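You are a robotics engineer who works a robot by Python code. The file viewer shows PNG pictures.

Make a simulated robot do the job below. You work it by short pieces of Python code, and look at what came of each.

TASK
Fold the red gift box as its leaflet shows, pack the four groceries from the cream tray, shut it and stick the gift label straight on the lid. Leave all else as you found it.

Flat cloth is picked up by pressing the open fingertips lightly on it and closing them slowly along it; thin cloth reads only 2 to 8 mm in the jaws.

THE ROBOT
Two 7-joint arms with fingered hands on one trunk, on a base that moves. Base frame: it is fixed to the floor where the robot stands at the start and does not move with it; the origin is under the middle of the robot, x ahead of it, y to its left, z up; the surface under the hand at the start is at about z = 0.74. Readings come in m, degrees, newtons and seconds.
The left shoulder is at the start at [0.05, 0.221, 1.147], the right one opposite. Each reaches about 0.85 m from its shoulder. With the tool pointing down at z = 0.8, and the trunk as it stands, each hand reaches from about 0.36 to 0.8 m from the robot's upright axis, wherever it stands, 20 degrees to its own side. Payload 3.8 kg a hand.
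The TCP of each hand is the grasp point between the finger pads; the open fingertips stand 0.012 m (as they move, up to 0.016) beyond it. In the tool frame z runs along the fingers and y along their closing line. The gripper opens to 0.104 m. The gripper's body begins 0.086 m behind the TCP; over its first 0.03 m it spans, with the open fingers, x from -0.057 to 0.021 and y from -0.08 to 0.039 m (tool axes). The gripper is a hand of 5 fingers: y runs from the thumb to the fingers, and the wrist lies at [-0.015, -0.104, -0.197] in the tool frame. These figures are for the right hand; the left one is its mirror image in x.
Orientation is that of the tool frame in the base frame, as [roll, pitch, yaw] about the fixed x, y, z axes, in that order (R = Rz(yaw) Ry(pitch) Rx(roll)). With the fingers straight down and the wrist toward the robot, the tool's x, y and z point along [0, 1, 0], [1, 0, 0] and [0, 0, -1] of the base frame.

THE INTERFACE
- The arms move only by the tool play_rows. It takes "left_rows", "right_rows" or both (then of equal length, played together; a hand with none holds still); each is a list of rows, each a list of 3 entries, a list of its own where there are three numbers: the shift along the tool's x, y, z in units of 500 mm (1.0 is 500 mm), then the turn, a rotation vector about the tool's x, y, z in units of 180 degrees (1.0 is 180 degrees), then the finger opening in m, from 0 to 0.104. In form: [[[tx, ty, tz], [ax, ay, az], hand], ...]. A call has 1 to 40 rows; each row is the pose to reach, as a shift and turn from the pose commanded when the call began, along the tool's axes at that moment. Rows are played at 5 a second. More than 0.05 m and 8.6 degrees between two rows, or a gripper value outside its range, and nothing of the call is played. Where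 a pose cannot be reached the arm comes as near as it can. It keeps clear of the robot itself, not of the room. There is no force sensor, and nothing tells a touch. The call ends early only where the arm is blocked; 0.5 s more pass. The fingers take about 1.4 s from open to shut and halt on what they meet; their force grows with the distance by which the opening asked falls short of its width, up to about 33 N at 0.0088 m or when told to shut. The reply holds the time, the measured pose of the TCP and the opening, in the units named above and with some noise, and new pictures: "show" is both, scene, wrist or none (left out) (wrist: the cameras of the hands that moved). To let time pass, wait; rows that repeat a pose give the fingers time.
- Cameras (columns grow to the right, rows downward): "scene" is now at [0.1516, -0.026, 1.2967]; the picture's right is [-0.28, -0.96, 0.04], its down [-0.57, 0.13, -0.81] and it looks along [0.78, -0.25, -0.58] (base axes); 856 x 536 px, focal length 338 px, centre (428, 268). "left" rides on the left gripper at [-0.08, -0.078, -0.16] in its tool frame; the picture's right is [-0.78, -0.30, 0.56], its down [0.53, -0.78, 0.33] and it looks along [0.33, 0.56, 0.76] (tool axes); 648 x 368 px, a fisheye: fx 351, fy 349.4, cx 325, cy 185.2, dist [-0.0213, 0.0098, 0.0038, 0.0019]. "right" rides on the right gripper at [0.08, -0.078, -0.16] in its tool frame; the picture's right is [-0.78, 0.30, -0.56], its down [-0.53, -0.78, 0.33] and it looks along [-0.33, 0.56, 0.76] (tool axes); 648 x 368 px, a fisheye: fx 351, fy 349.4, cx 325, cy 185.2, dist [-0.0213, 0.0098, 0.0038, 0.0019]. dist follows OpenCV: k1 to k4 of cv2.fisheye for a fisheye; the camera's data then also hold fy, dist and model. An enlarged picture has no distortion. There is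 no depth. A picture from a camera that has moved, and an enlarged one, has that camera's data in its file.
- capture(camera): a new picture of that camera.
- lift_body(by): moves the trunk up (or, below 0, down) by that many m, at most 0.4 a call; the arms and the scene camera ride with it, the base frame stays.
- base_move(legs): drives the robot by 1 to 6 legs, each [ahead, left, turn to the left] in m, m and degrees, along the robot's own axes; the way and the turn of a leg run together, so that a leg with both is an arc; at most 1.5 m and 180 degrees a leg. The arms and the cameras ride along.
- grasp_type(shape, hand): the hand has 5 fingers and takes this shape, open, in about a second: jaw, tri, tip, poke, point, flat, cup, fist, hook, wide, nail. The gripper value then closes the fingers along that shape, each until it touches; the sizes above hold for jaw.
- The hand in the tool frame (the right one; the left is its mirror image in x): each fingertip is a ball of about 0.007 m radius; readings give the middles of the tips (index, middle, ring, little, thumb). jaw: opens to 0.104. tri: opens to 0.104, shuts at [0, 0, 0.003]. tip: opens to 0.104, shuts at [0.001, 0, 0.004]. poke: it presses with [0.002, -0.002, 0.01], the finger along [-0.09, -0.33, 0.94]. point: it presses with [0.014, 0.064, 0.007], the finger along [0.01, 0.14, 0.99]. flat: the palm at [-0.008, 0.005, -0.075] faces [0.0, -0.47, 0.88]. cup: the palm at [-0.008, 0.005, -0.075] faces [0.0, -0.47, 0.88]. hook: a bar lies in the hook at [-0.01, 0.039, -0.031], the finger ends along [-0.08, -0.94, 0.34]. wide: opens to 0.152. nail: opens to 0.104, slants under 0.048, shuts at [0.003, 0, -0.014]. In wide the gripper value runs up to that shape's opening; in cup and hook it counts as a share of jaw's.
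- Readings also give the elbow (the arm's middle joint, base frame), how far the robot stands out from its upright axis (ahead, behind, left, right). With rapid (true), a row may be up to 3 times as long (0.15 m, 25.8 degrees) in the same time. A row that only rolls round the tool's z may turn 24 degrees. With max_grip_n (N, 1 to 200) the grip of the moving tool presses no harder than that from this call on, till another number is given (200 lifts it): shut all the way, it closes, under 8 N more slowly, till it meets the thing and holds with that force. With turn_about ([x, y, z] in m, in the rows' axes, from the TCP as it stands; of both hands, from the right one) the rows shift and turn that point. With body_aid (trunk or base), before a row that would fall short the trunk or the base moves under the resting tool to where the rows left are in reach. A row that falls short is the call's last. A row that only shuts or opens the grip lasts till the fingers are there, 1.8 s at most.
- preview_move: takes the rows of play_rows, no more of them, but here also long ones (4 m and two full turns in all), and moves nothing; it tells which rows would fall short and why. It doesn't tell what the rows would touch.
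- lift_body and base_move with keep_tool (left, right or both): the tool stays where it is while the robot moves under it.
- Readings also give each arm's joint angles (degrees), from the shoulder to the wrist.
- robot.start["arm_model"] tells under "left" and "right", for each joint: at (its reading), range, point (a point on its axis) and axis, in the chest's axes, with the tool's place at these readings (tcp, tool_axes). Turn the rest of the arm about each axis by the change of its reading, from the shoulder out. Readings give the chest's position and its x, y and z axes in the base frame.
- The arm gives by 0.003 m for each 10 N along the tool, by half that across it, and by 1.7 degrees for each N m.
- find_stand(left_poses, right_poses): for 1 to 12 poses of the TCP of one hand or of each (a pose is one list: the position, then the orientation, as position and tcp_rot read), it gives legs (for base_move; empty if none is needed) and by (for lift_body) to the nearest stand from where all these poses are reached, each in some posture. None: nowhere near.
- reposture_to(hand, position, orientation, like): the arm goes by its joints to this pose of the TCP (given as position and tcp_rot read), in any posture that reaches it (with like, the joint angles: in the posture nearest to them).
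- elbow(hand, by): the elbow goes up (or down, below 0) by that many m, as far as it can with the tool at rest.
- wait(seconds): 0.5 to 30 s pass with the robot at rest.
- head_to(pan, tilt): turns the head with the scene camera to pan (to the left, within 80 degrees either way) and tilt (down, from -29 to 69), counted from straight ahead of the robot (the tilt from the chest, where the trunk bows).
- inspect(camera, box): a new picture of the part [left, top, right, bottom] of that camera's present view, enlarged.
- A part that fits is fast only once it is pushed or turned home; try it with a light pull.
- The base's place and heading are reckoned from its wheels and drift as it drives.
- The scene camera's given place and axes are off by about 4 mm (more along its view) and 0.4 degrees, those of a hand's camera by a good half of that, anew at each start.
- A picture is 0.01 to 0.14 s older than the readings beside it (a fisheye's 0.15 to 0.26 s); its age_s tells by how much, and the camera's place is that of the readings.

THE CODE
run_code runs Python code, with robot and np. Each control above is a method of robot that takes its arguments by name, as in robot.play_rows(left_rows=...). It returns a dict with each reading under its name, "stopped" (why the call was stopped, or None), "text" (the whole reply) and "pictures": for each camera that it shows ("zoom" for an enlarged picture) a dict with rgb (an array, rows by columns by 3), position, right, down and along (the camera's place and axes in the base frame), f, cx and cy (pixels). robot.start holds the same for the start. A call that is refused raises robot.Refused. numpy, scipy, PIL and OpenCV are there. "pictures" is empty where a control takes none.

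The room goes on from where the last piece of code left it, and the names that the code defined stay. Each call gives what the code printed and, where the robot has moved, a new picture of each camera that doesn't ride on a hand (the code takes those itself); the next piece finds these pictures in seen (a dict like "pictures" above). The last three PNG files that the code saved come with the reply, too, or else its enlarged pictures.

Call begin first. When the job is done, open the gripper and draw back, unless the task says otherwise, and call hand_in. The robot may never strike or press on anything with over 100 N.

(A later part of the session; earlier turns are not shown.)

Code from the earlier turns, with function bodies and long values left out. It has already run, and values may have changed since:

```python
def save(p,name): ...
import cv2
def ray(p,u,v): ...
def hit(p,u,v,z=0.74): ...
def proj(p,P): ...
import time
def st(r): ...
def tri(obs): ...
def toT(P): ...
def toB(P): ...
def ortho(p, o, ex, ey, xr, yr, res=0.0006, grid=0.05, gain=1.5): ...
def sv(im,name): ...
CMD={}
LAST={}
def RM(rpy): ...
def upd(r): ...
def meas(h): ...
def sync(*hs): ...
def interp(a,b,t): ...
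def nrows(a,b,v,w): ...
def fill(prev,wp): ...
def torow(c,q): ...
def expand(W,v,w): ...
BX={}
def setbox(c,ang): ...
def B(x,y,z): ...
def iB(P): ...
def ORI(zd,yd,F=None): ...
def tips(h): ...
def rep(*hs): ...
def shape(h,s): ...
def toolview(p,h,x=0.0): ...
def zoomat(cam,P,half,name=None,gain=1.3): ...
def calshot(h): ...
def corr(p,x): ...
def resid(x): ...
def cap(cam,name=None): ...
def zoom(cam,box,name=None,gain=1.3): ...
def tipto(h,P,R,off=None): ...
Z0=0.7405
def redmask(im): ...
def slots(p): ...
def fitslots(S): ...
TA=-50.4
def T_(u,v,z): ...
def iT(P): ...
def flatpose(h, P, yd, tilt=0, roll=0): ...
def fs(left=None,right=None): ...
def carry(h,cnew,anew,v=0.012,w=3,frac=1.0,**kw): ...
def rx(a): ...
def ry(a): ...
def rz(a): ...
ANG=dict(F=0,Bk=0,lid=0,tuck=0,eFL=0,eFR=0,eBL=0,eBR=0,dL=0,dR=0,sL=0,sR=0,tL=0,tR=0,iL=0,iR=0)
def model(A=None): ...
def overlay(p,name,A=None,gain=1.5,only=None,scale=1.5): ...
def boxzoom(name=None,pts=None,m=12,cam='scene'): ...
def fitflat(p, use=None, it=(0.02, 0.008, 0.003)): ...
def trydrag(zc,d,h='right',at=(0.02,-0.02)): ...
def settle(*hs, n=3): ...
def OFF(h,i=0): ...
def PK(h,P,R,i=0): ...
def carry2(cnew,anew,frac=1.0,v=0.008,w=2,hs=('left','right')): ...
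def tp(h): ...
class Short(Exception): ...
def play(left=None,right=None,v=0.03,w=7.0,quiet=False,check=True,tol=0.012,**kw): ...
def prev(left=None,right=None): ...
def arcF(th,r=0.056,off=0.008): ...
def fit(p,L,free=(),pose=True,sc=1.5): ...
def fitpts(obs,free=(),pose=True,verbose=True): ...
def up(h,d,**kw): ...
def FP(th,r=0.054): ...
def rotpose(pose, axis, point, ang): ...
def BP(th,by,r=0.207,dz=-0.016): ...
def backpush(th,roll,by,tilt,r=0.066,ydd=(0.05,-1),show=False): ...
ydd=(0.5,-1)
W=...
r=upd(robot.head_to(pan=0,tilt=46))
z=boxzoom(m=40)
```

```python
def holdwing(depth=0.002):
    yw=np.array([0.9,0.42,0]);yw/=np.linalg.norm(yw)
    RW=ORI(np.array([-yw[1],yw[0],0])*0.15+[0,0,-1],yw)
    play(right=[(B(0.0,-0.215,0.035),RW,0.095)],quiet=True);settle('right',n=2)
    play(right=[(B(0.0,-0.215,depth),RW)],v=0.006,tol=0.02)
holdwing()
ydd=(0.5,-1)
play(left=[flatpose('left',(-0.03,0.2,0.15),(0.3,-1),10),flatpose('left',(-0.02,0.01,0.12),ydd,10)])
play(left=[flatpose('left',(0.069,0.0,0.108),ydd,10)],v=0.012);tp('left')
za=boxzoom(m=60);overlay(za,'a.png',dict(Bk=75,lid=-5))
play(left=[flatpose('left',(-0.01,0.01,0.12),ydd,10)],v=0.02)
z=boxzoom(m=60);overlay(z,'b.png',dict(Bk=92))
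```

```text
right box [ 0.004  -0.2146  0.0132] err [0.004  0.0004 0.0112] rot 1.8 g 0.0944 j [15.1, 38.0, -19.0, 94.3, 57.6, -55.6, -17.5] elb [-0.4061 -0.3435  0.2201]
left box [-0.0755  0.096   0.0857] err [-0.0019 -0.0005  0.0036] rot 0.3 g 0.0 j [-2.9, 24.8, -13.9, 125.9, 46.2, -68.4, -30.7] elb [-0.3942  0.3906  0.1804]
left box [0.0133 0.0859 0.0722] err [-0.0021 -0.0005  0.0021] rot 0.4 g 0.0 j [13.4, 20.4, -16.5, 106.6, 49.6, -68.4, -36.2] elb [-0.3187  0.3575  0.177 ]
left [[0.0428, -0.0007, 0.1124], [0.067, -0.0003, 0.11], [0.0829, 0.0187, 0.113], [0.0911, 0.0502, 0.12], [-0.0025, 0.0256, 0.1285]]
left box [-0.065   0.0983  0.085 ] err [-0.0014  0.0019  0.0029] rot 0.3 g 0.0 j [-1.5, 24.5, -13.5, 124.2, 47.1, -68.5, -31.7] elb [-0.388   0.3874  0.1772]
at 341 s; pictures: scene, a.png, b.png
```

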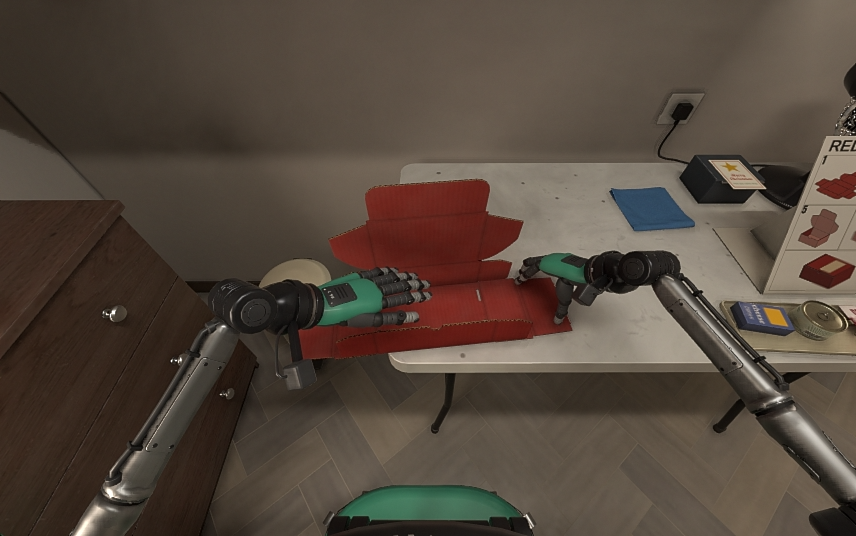

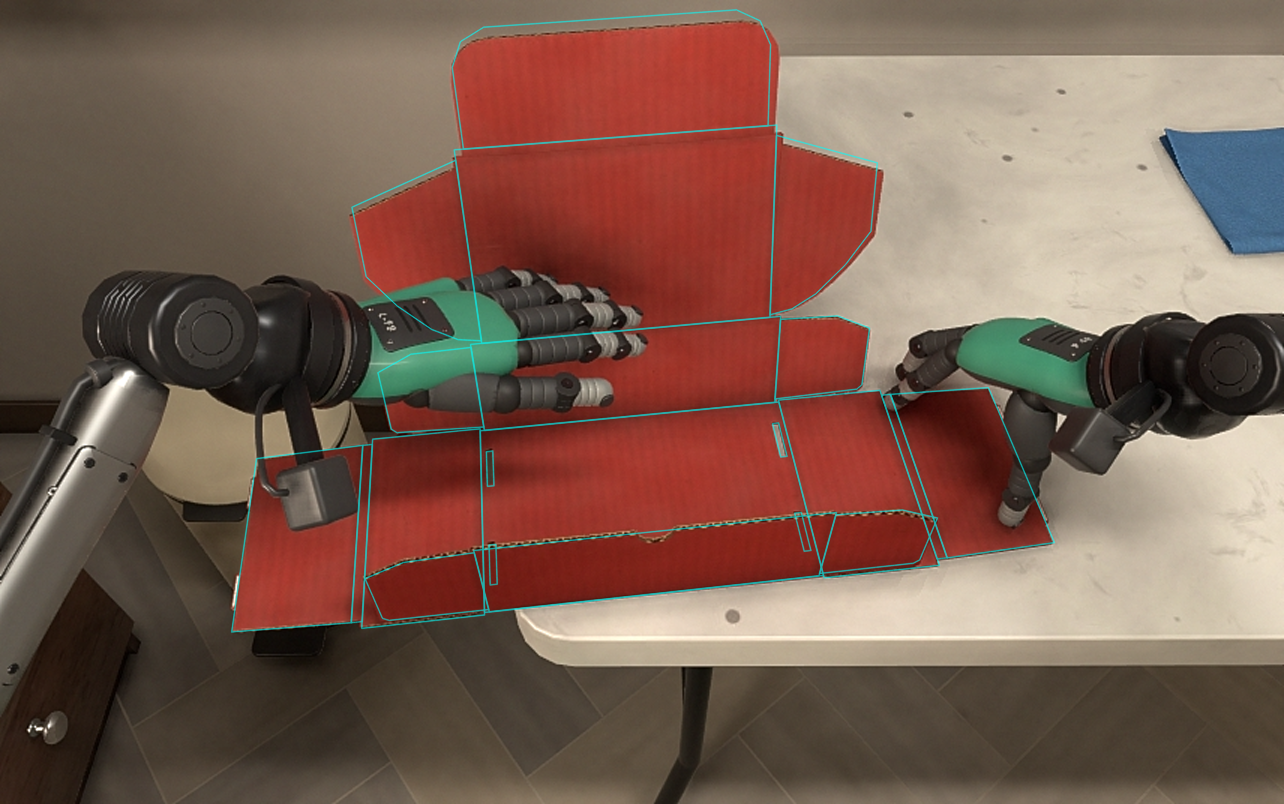

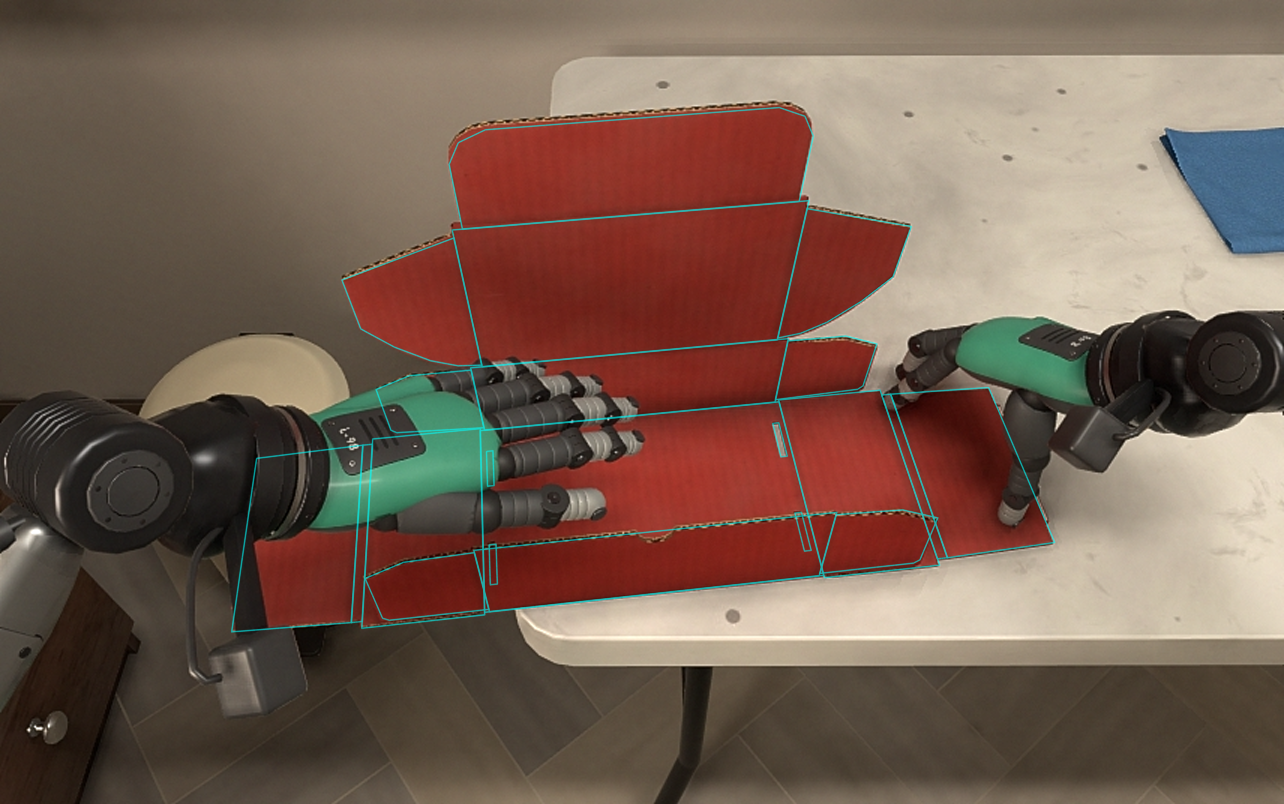

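```python
play(left=[flatpose('left',(0.078,0.0,0.106),ydd,10)],v=0.015,quiet=True)
za=boxzoom(m=60)
play(left=[flatpose('left',(-0.01,0.01,0.12),ydd,10),flatpose('left',(-0.02,0.2,0.14),(0.3,-1),10)],v=0.02)
def seg(a,b,ra,rb,n=3): return [(np.array(a)+(np.array(b)-np.array(a))*t,ra+(rb-ra)*t) for t in np.linspace(0,1,n)]
def handmodel(shp,g=0.104):
    S={}
    S['palm']=[s for x in(0.002,-0.018,-0.038) for s in seg((x,0.015,-0.088),(x*0.6-0.005,-0.05,-0.112),0.018,0.021,4)]
    S['flange']=seg((-0.015,-0.064,-0.13),(-0.015,-0.095,-0.165),0.035,0.038,2)
    S['wrist']=[(np.array([x,-0.104,-0.197]),0.04) for x in(-0.035,0.005)]
    S['cam']=[(np.array([0.084,-0.085,-0.17]),0.028),(np.array([0.045,-0.09,-0.16]),0.012)]
    MCP=[(0.007,0.035,-0.086),(-0.011,0.037,-0.085),(-0.028,0.033,-0.086),(-0.044,0.027,-0.09)];CMC=(0.006,-0.0225,-0.1)
    def fing(i,pip,dip,tip): return seg(MCP[i],pip,0.0095,0.009,4)+seg(pip,dip,0.009,0.008,2)[1:]+seg(dip,tip,0.008,0.007,3)[1:]
    def thumb(m,ip,tip): return seg(CMC,m,0.014,0.012,4)+seg(m,ip,0.01,0.009,3)[1:]+seg(ip,tip,0.009,0.0075,3)[1:]
    def curled(i):
        x=MCP[i][0]*0.9;return fing(i,(x,0.028-0.003*i,-0.032-0.006*(i-1)),(x,0.0,-0.033-0.007*(i-1)),(x,-0.006,-0.047-0.007*(i-1)))
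    nm=['idx','mid','ring','lit']
    if shp=='poke':
        S['idx']=fing(0,(0.005,0.021,-0.0385),(0.003,0.0115,-0.014),(0.002,0.001,0.003))
        for i in(1,2,3):S[nm[i]]=curled(i)
        S['thumb']=thumb((0.008,-0.0455,-0.0535),(0.01,-0.019,-0.03),(0.01,0.0,-0.041))
    elif shp=='point':
        S['idx']=fing(0,(0.011,0.0535,-0.04),(0.013,0.06,-0.015),(0.014,0.062,0.002))
        for i in(1,2,3):S[nm[i]]=curled(i)
        S['thumb']=thumb((0.015,-0.0115,-0.0525),(0.018,0.017,-0.0335),(0.018,0.033,-0.027))
    elif shp=='flat':
        for i,t in enumerate([(0.011,0.097,-0.025),(-0.009,0.106,-0.02),(-0.032,0.098,-0.024),(-0.055,0.076,-0.037)]):
            m=np.array(MCP[i]);t=np.array(t);S[nm[i]]=fing(i,m+(t-m)*0.55,m+(t-m)*0.8,t)
        S['thumb']=thumb((0.03,0.012,-0.075),(0.037,0.04,-0.06),(0.04,0.057,-0.047))
    else:
        k=np.interp
        G=[0,0.05,0.104];h=g/2+0.007
        for i,(x,dz) in enumerate([(0.006,0),(-0.011,0.001),(-0.028,-0.003),(-0.043,-0.017)]):
            if shp=='tip' and i>0 or shp=='tri' and i>1: S[nm[i]]=curled(i);continue
            S[nm[i]]=fing(i,(x,k(g,G,[0.024,0.05,0.054]),-0.039+dz*0.5+(0.004 if i==1 else 0)),(x,k(g,G,[0.015,0.046,0.06]),-0.014+dz),(x,h,0.003+dz))
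        S['thumb']=thumb((0.002,k(g,G,[-0.025,-0.045,-0.0405]),k(g,G,[-0.05,-0.052,-0.0535])),(0,k(g,G,[-0.014,-0.04,-0.0525]),-0.021),(0,-h,0.002))
    return S
def polydist(P,Q):
    # P (n,3) points, Q polygon
    n_=np.cross(Q[1]-Q[0],Q[2]-Q[1]);n_/=np.linalg.norm(n_);d=(P-Q[0])@n_
    A=Q;Bq=np.roll(Q,-1,0);E=Bq-A
    D=P[:,None]-A[None];t=np.clip((D*E).sum(2)/(E*E).sum(1),0,1);de=np.linalg.norm(D-t[...,None]*E,axis=2).min(1)
    s=(np.cross(E[None],D)@n_);ins=(s>=0).all(1)|(s<=0).all(1)
    return np.where(ins,np.abs(d),de)
def spheres(h,pose,shp,g=0.104):
    out=[]
    for nm,L in handmodel(shp,g).items():
        for q,r_ in L:
            q=np.array(q)*([-1,1,1] if h=='left' else 1);out.append((nm,iB(pose[0]+pose[1]@q),r_))
    return out
def clear(h,pose,shp,A=None,g=0.104,lim=0.004,skip=(),other=None):
    Sp=spheres(h,pose,shp,g);P=np.array([s[1] for s in Sp]);Rr=np.array([s[2] for s in Sp]);N=np.array([s[0] for s in Sp]);res=[]
    D={n_:polydist(P,Q)-Rr-0.0012 for n_,Q in model(A).items() if not n_.startswith('slot') and n_ not in skip}
    if other:
        So=spheres(*other);Po=np.array([s[1] for s in So]);Ro=np.array([s[2] for s in So])
        D['OTHER']=(np.linalg.norm(P[:,None]-Po[None],axis=2)-Ro[None]).min(1)-Rr-0.01
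    for n_,d in D.items():
        for nm in dict.fromkeys(N):
            m=d[N==nm].min()
            if m<lim: res.append('%s-%s %.0f'%(nm,n_,m*1000))
    return res
ANG.update(Bk=90,lid=2,eBR=0,eBL=0)
z=boxzoom(m=40);overlay(z,'a.png')
```

```text
left box [-0.0601  0.2971  0.1024] err [-0.0021  0.0028  0.0003] rot 0.4 g 0.0 j [-10.8, 40.0, 16.5, 113.8, 85.1, -79.5, -62.5] elb [-0.4072  0.4707  0.2332]
at 347 s; pictures: scene, a.png
```

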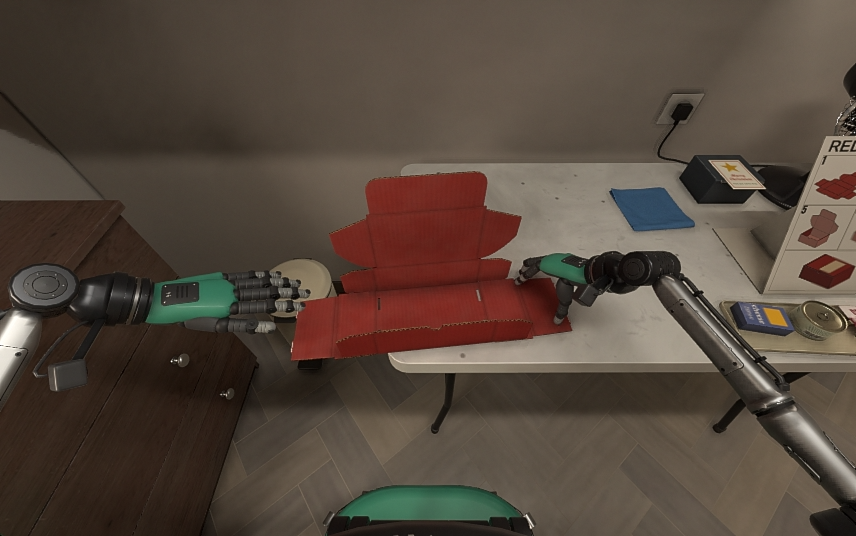

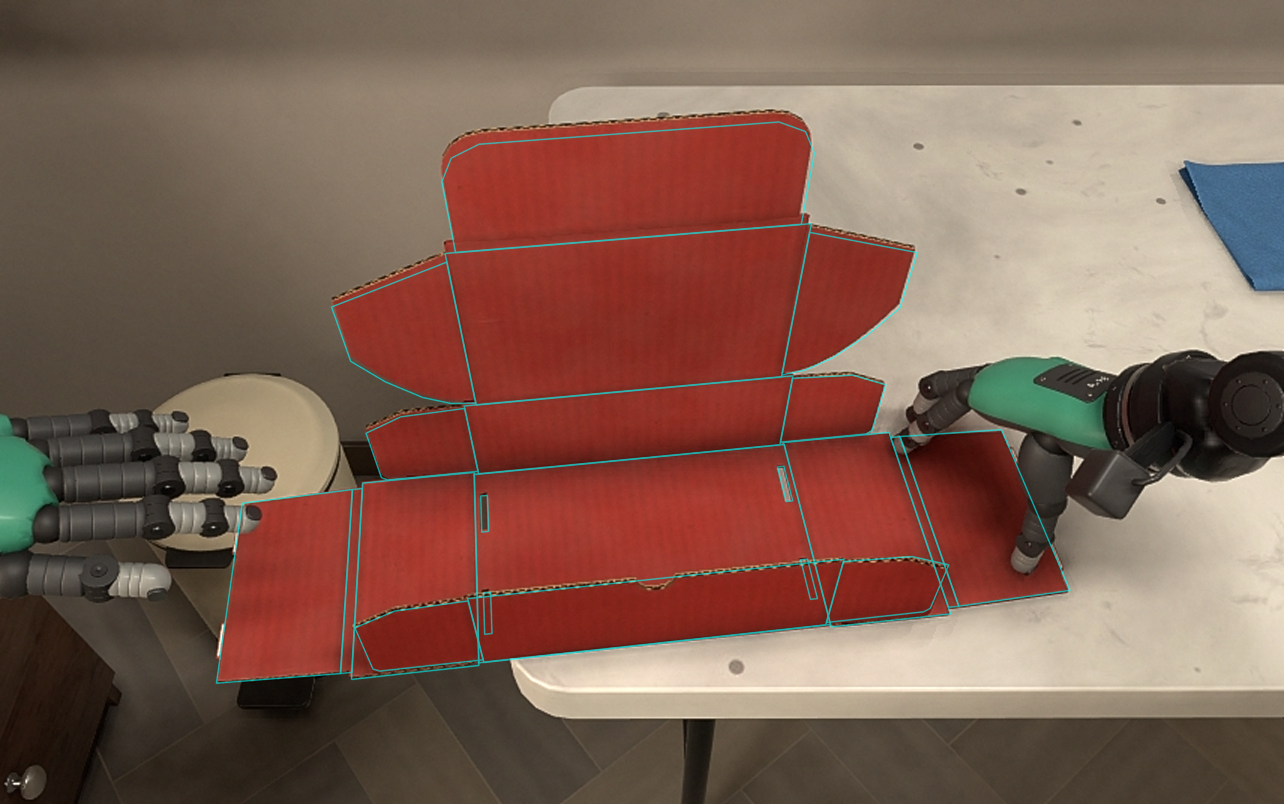

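```python
fit(z,[(218,681,'iL',3),(243,503,'iL',2),(1068,591,'iR',3),(949,615,'sR',3),(352,678,'sL',3),(333,300,'dL',5),(915,248,'dR',5),(445,242,'lid',2),(809,214,'lid',1),(884,381,'eBR',3),(367,431,'eBL',3),(948,566,'eFR',3),(356,626,'eFL',3),(791,375,'Bk',1)],free=['Bk','lid','F'])
def HO(yaw,tilt=0,roll=0):
    # fingers down, tool y at 'yaw' (deg, to the left of box x); tilt: fingers swing toward +y; roll about tool y
    y=np.array([np.cos(np.radians(yaw)),np.sin(np.radians(yaw)),0])
    return ORI([0,0,-1],y)@rx(-tilt)@ry(roll)
TIP={'poke':np.array([0.002,0.001,0.003]),'point':np.array([0.014,0.062,0.002])}
def TP(h,shp,P,R): return (B(*P)-R@(TIP[shp]*([-1,1,1] if h=='left' else 1)),R)
def eartip(sx,sy,a,r=0.05,z=0.05,off=0.0085):
    t=np.radians(a);e=np.array([-sx*np.sin(t),sy*np.cos(t)]);n_=np.array([sx*np.cos(t),sy*np.sin(t)])
    return np.array([*(np.array([sx*0.0693,sy*0.1055])+r*e+off*n_),z])
HOLDR=('right',(B(-0.01,-0.045,0.012),HO(90)),'jaw',0.07)
SB=[(-12,-90,28),(0,-90,28),(30,-90,25),(60,-85,15),(90,-65,5),(120,-40,8),(135,-30,12),(150,-20,15)]
for shp in('point','poke'):
    print(shp)
    for a,yw,tl in SB:
        q=TP('left',shp,eartip(1,1,a),HO(yw,tl));print(a,clear('left',q,shp,dict(eBL=max(a,0)),other=HOLDR))
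    print(prev(left=[TP('left',shp,eartip(1,1,a),HO(yw,tl)) for a,yw,tl in SB]))
print(clear(*HOLDR[:3],g=0.07))
```

```text
box [ 0.0999 -0.0791] yaw 6.5 {'Bk': 88.7, 'lid': 1.2, 'F': 92.3} res [-1.1  0.3 -0.3 -0.7  1.2 -0.2  0.8 -0.8 -0.6  0.  -0.4 -1.  -0.1 -1.5  0.1  1.3 -0.2  0.7  1.   1.5 -0.5 -0.3  0.3 -0.7 -1.   0.4  1.  -0.9]
point
-12 []
0 ['idx-eBL -1']
30 ['idx-eBL -1']
60 ['idx-eBL -0']
90 ['idx-eBL 0']
120 ['idx-eBL 1']
135 ['idx-eBL 1']
150 ['idx-eBL 1']
every row is in reach
poke
-12 []
0 ['idx-eBL -3', 'idx-dL -4']
30 ['idx-eBL -4', 'palm-dL -3', 'mid-dL -8', 'ring-dL 3']
60 ['idx-eBL -7', 'palm-dL -18', 'ring-dL -2', 'lit-dL -7']
90 ['idx-eBL -9', 'palm-dL -8', 'ring-dL 3', 'lit-dL -9']
120 ['idx-eBL -8', 'palm-dL 2', 'lit-dL -2']
135 ['idx-eBL -6', 'lit-dL 3']
150 ['idx-eBL -5']
every row is in reach
['idx-base -0', 'mid-base -1', 'ring-base 3', 'thumb-base 0']
at 347 s; pictures: scene
```

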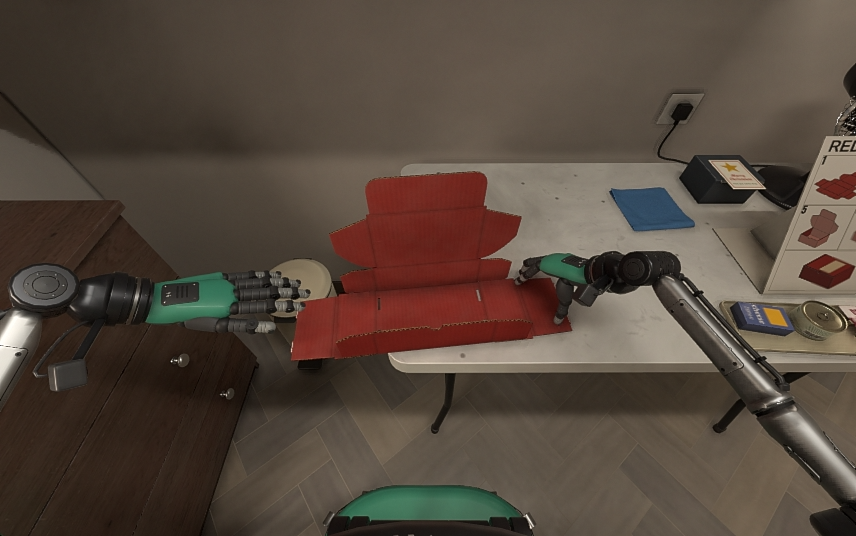

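```python
def holdbase(h,x,y,yaw,g=0.07,depth=0.004,tilt=0,roll=0,zs=0.115):
    R=HO(yaw,tilt,roll);p=iB(CMD[h][0])
    play(**{h:[(B(p[0],p[1],max(zs,p[2])),None),(B(x,y,zs),R,g),(B(x,y,0.032),R)]},quiet=True,tol=0.02);settle(h,n=2)
    play(**{h:[(B(x,y,depth),R)]},v=0.006,tol=0.02)
holdbase('right',-0.01,-0.045,90)
r=shape('left','point');print(r['left_fingertips'][0])
for g in(0.104,0.104,0.0,0.0,0.104):
    play(left=[(None,None,g)],quiet=True);upd(robot.wait(seconds=1));print(g,LAST['left_fingertips'],LAST['left_grip_width'])
```

```text
right box [-0.0092 -0.0444  0.0139] err [0.0008 0.0006 0.0099] rot 0.6 g 0.0674 j [37.3, 22.7, -42.3, 80.0, 70.6, -75.7, -67.9] elb [-0.2979 -0.2789  0.2221]
[-0.0134, 0.0675, -0.0012]
0.104 [[-0.0138, 0.0633, 0.0003], [0.0104, -0.0062, -0.0562], [0.0249, -0.0088, -0.0623], [0.0373, -0.0107, -0.0672], [-0.0173, 0.0311, -0.0273]] 0.0
0.104 [[-0.0138, 0.0633, 0.0003], [0.0104, -0.0062, -0.0562], [0.0249, -0.0088, -0.0623], [0.0373, -0.0107, -0.0672], [-0.0173, 0.0311, -0.0273]] 0.0
0.0 [[-0.0138, 0.0633, 0.0003], [0.0104, -0.0062, -0.0562], [0.0249, -0.0088, -0.0623], [0.0373, -0.0107, -0.0672], [-0.0173, 0.0311, -0.0273]] 0.0
0.0 [[-0.0138, 0.0633, 0.0003], [0.0104, -0.0062, -0.0562], [0.0249, -0.0088, -0.0623], [0.0373, -0.0107, -0.0672], [-0.0173, 0.0311, -0.0273]] 0.0
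0.104 [[-0.0138, 0.0633, 0.0003], [0.0104, -0.0062, -0.0562], [0.0249, -0.0088, -0.0623], [0.0373, -0.0107, -0.0672], [-0.0173, 0.0311, -0.0273]] 0.0
at 366 s; pictures: scene
```

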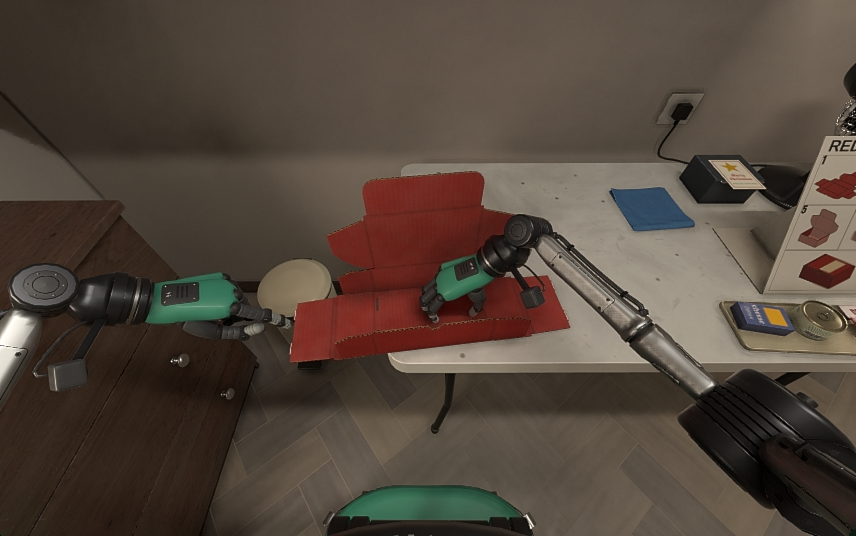

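```python
from scipy.optimize import minimize
TIP['point']=np.array([0.014,0.063,0.0005])
def robotmask(p,shape_):
    m=np.zeros(shape_,np.uint8)
    for h in('left','right'):
        shp=LAST[h+'_shape'];P,R=meas(h);S=[(B(*q),r_+0.004) for n_,q,r_ in spheres(h,(P,R),shp,LAST[h+'_grip_width'])]
        w=P+R@np.array([0.015 if h=='left' else -0.015,-0.104,-0.197]);e=np.array(LAST[h+'_elbow'])
        S+=[(w+(e-w)*t,0.04) for t in np.linspace(0,1,14)]+[(e,0.08),(w,0.06)]
        for q,r_ in S:
            d=(q-p['position'])@p['along']
            if d>0.05:
                u,v=proj(p,q)[0];cv2.circle(m,(int(u),int(v)),int(p['f']*r_/d*1.1),1,-1)
    return m>0
def autofit(p,free=(),pose=True,step=1.0):
    im=cv2.GaussianBlur(p['rgb'],(3,3),0).astype(float);red=(im[...,0]>1.55*im[...,1])&(im[...,0]>1.6*im[...,2])&(im[...,0]>14)
    red=cv2.morphologyEx(red.astype(np.uint8),cv2.MORPH_CLOSE,np.ones((5,5),np.uint8))>0
    S=np.where(red,1.,-1.);S[robotmask(p,red.shape)&~red]=0;S=S.astype(np.float32)
    c0=BX['c'].copy();a0=BX['a'];R0=BX['R'].copy();A0=dict(ANG)
    def un(x):
        d=x[:3] if pose else np.zeros(3)
        return c0+R0@np.array([d[0],d[1],0])*0.004,a0+d[2],{k:A0[k]+2*x[3+i] for i,k in enumerate(free)}
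    def f(x):
        cc,aa,A=un(x);m=np.zeros(red.shape,np.uint8);Rm=rz(aa)
        for n_,P in model(A).items():
            if n_.startswith('slot'): continue
            uv=proj(p,cc+(P+[0,0,Z0])@Rm.T)-0.5;cv2.fillPoly(m,[np.round(uv*16).astype(np.int32)],255,cv2.LINE_AA,4)
        return -float((m*S).sum())/255+2*float(x@x)
    n_=3+len(free);x=np.zeros(n_)
    for s_ in(2*step,0.7):
        x=minimize(f,x,method='Nelder-Mead',options=dict(initial_simplex=np.vstack([x,x+np.eye(n_)*s_]),xatol=0.03,fatol=1,maxfev=400)).x
    cc,aa,A=un(x);d=R0.T@(cc-c0);setbox(cc,aa);ANG.update({k:float(v) for k,v in A.items()})
    print('shift',d[:2],'dyaw %.1f'%(aa-a0),'box',iT(B(0,0,0))[:2],'yaw %.1f'%(aa-TA),{k:round(float(v),1) for k,v in A.items()})
def look(name='a.png',free=(),m=25,fitit=True,**kw):
    z=boxzoom(m=m)
    if fitit: autofit(z,free,**kw)
    overlay(z,name);return z
t0=time.time();z=look(free=['lid']);print(time.time()-t0)
```

```text
shift [0.0012 0.0024] dyaw 1.3 box [ 0.1009 -0.0766] yaw 7.8 {'lid': 1.9}
5.326195001602173
at 366 s; pictures: a.png
```

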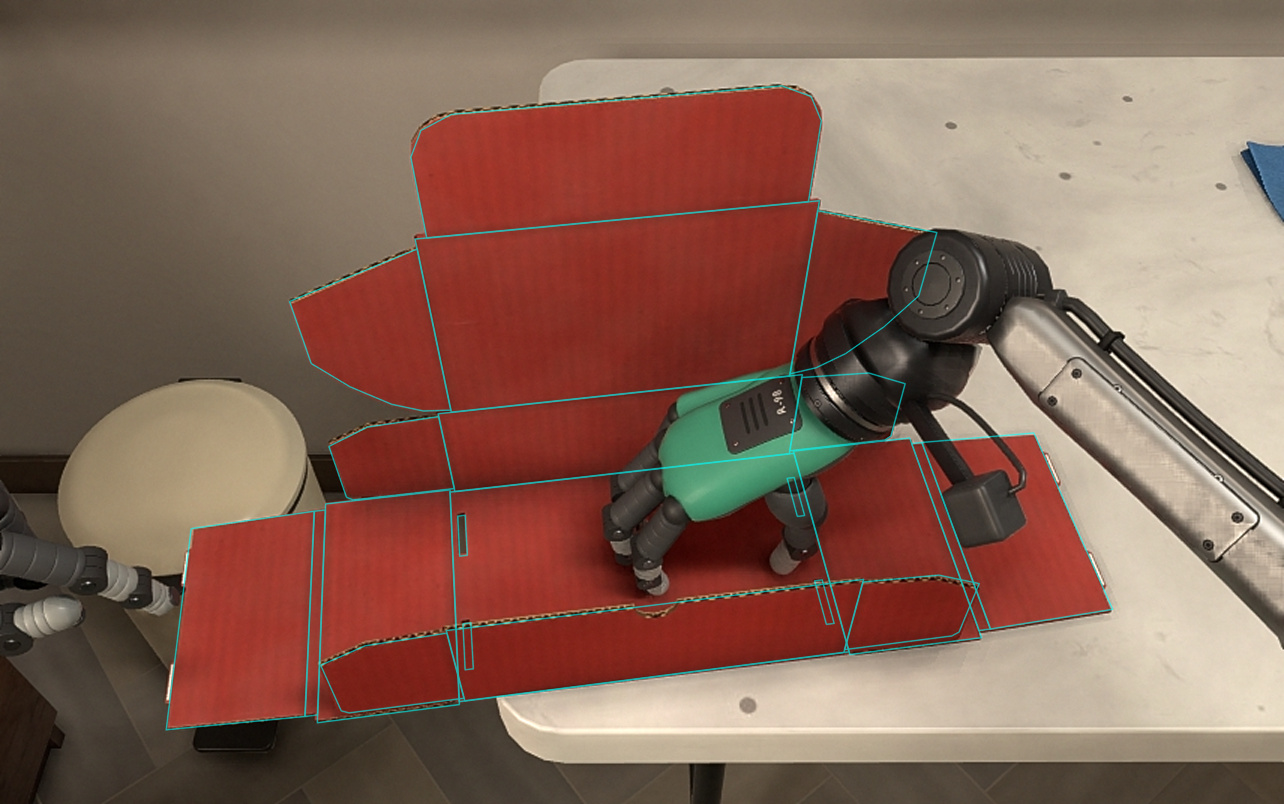

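```python
def sched(S,a):
    S=np.array(S,float);return [np.interp(a,S[:,0],S[:,i]) for i in range(1,S.shape[1])]
def earpose(h,sx,a,S,**kw):
    sy=1 if h=='left' else -1;v=sched(S,a)
    return TP(h,'point',eartip(sx,sy,a,**kw),HO(v[0]*sy,v[1]))
play(left=[TP('left','point',(0.09,0.22,0.06),HO(-90,28)),earpose('left',1,-15,SB)])
settle('left',n=2)
play(left=[earpose('left',1,a,SB) for a in range(-10,146,10)]+[earpose('left',1,145,SB)],v=0.012,w=6)
za=boxzoom(pts=[(0.08,0.2,0),(-0.08,0.2,0),(0.08,-0.05,0.12),(-0.08,-0.05,0)]);overlay(za,'a.png',dict(eBL=145));zl=cap('left')
play(left=[earpose('left',1,a,SB) for a in range(135,59,-15)]+[TP('left','point',(0.01,0.18,0.09),HO(-85,15))],v=0.02,w=7)
z=boxzoom(pts=[(0.08,0.2,0),(-0.08,0.2,0),(0.08,-0.05,0.12),(-0.08,-0.05,0)]);overlay(z,'b.png',dict(eBL=90));overlay(zl,'c.png',dict(eBL=145))
```

```text
left box [0.1029 0.2083 0.023 ] err [-0.0016  0.0008  0.0021] rot 0.4 g 0.0 j [42.8, 22.4, -9.4, 39.0, 88.6, -88.1, -103.5] elb [-0.1902  0.3585  0.2485]
left box [-0.0175  0.1076  0.0347] err [-0.0005  0.001  -0.0005] rot 0.4 g 0.0958 j [-10.8, 9.4, -16.0, 120.2, 0.4, -50.7, 4.7] elb [-0.4407  0.326   0.1612]
left box [0.0196 0.243  0.0734] err [ 0.001   0.001  -0.0008] rot 0.3 g 0.0958 j [14.9, 42.1, -8.8, 90.6, 92.4, -76.8, -74.6] elb [-0.301   0.4594  0.2351]
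at 378 s; pictures: scene, a.png, b.png, c.png
```

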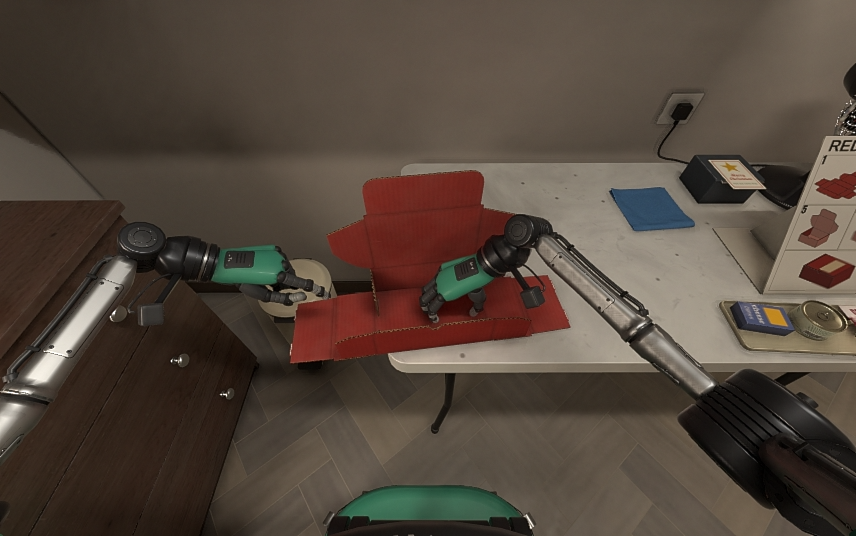

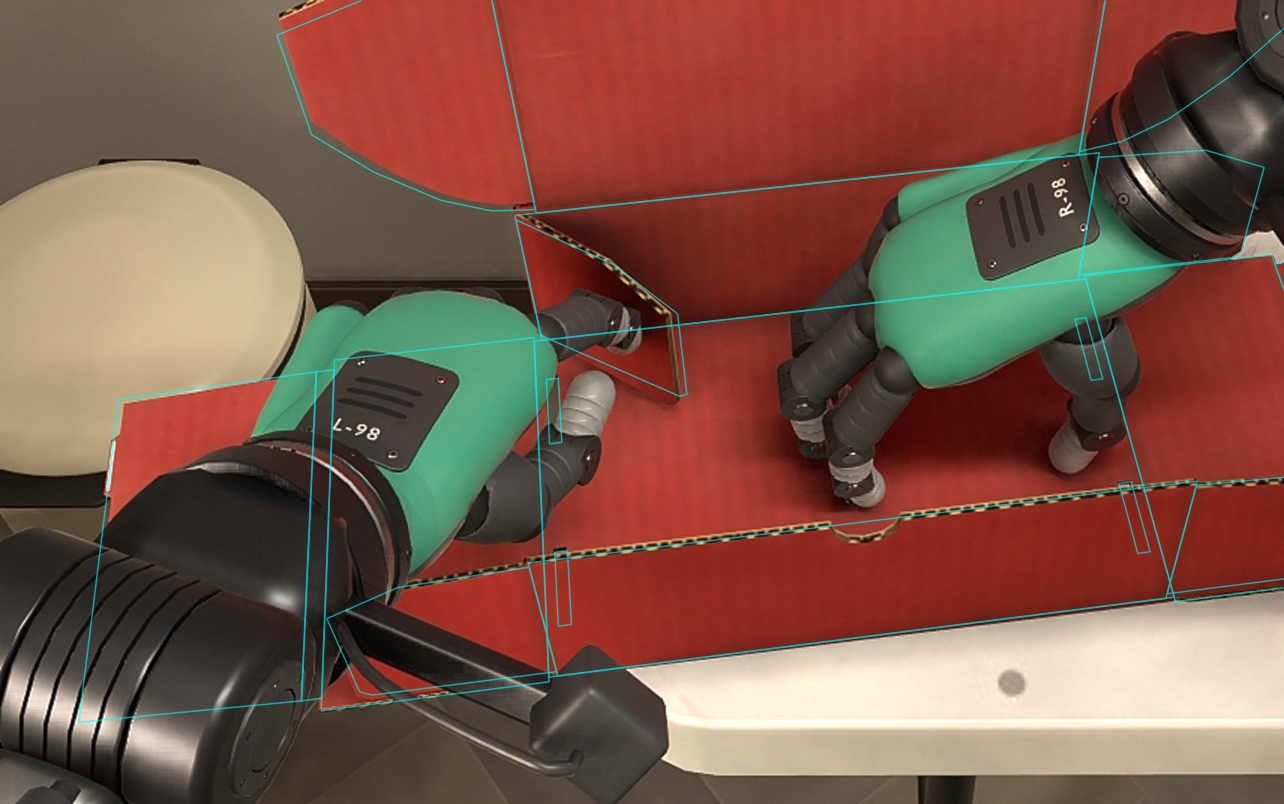

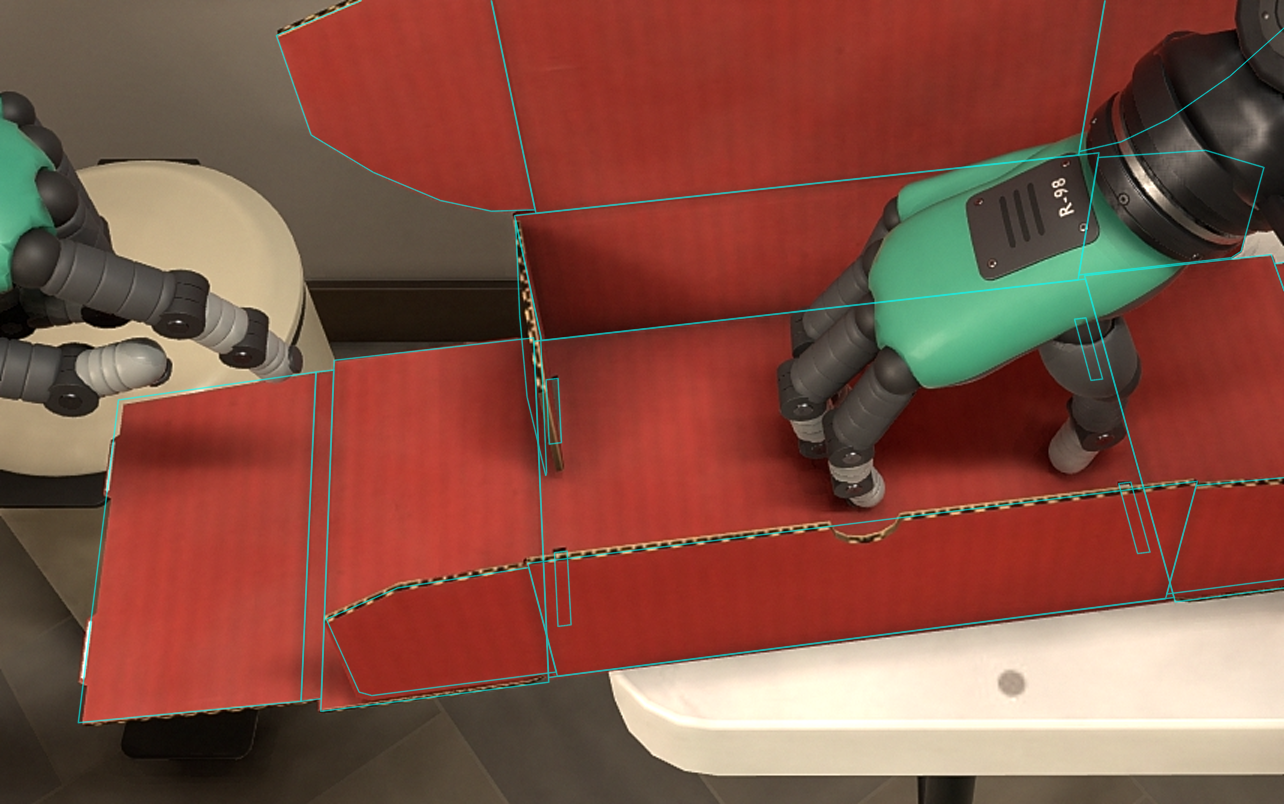

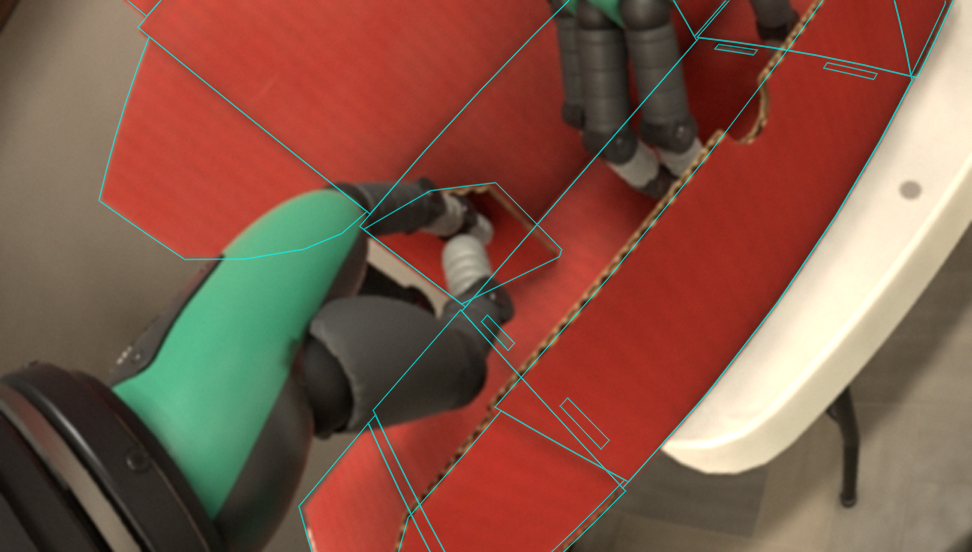

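```python
ANG['eBL']=94
SF=[(-15,-60,15),(0,-60,15),(30,-65,12),(60,-75,8),(90,-90,3),(120,-95,0),(150,-100,0)]
HR=('right',meas('right'),'jaw',0.07)
bad=False
for a in(-15,0,30,60,90,120,143):
    print(a,clear('left',earpose('left',-1,a,SF,z=0.052),'point',dict(eFL=max(a,0)),other=HR))
W=[TP('left','point',(-0.05,0.21,0.1),HO(-75,15)),TP('left','point',(-0.095,0.17,0.095),HO(-60,15)),earpose('left',-1,-15,SF,z=0.052)]
print(prev(left=W+[earpose('left',-1,a,SF,z=0.052) for a in(0,30,60,90,120,143)]))
```

```text
-15 []
0 ['idx-eFL 3']
30 ['idx-eFL 3']
60 ['idx-eFL 2']
90 ['idx-eFL 1']
120 ['idx-eFL 0']
143 ['idx-eFL -1']
every row is in reach
at 378 s; pictures: scene
```

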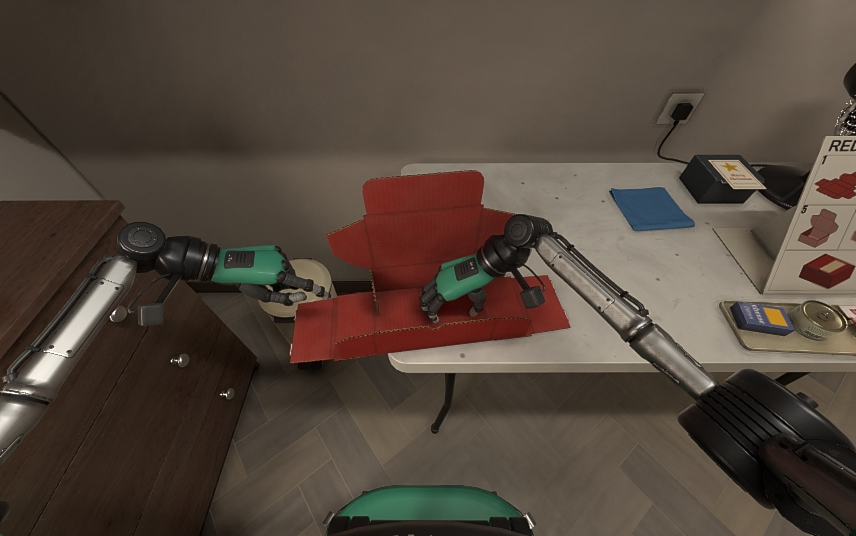

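```python
play(left=W,quiet=True);settle('left',n=2)
play(left=[earpose('left',-1,a,SF,z=0.052) for a in list(range(-10,141,10))+[142,142]],v=0.012,w=6)
LP=[(0.08,0.2,0),(-0.08,0.2,0),(0.08,-0.05,0.12),(-0.08,-0.05,0)]
za=boxzoom(pts=LP);zl=cap('left')
play(left=[earpose('left',-1,a,SF,z=0.052) for a in range(135,59,-15)]+[TP('left','point',(-0.03,0.2,0.1),HO(-85,15))],v=0.02,w=7)
overlay(za,'a.png',dict(eFL=142));z=boxzoom(pts=LP);overlay(z,'b.png',dict(eFL=90))
```

```text
left box [-0.0077  0.1314  0.0543] err [ 0.0007 -0.0001  0.0018] rot 0.3 g 0.0 j [27.6, 32.8, -29.0, 95.3, 71.8, -81.8, -63.2] elb [-0.2533  0.4085  0.2227]
left box [-0.0217  0.2604  0.0857] err [-0.0003 -0.0016  0.0015] rot 0.2 g 0.0961 j [3.7, 46.6, -1.6, 100.5, 95.5, -75.6, -72.7] elb [-0.3417  0.4841  0.248 ]
at 390 s; pictures: scene, a.png, b.png
```

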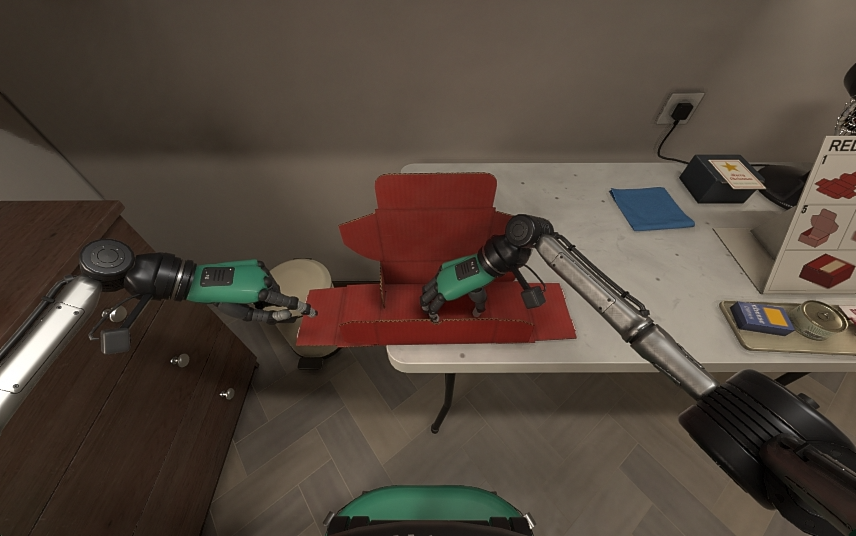

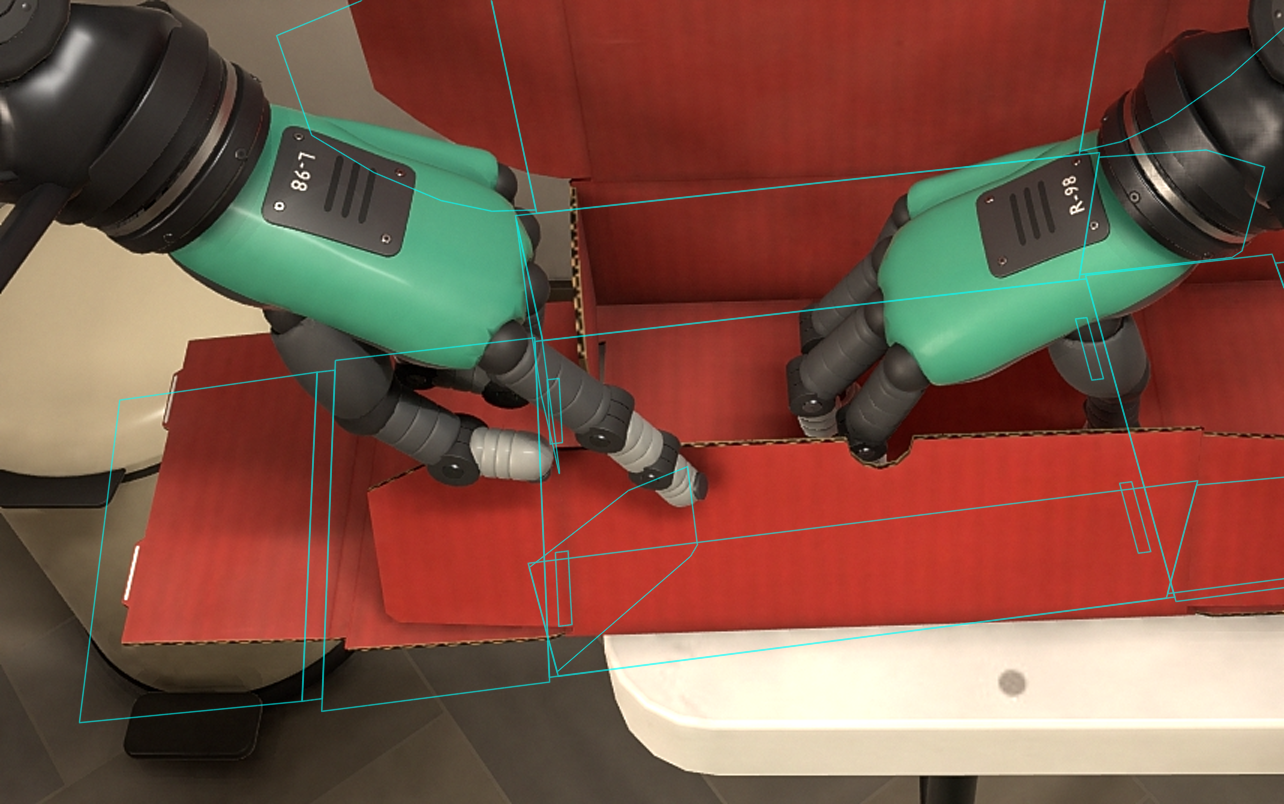

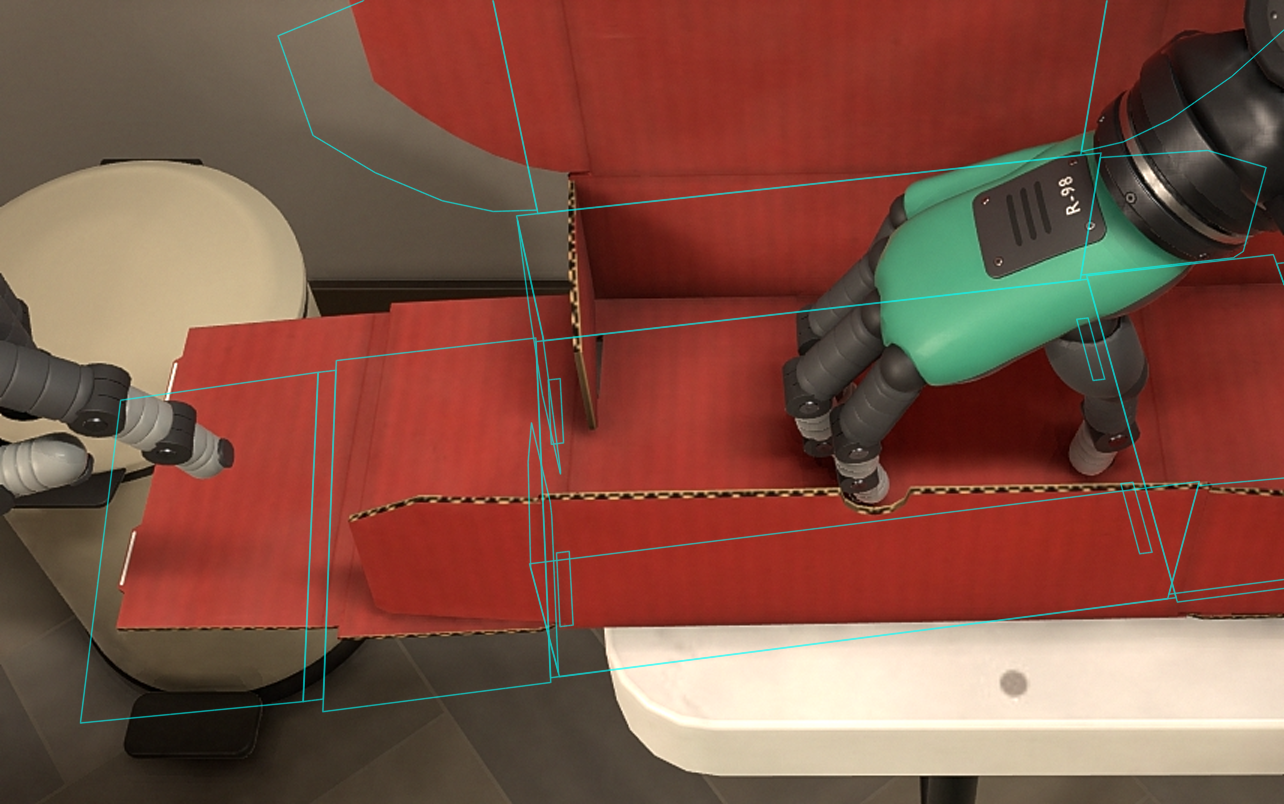

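```python
ANG.update(F=98,eFL=5)
fit(z,[(118,629,'iL',3),(190,328,'iL',2),(338,638,'sL',3),(391,304,'sL',2),(570,174,'Bk',2),(541,497,'F',2),(1200,484,'F',1),(350,520,'eFL',3),(578,340,'eBL',3)],free=['F','eFL','eBL'])
z=look(free=['lid'])
```

```text
box [ 0.108  -0.0868] yaw 1.5 {'F': 96.3, 'eFL': 5.4, 'eBL': 94.8} res [-5.9 -2.9 -5.7 -5.1  0.4 -0.2 -0.7 -2.  -0.3 -0.2  1.5  0.3  7.2 -1.8  1.2  0.4  0.6  7. ]
shift [-0.0003 -0.0005] dyaw -0.0 box [ 0.1077 -0.0873] yaw 1.5 {'lid': 2.9}
at 390 s; pictures: a.png
```

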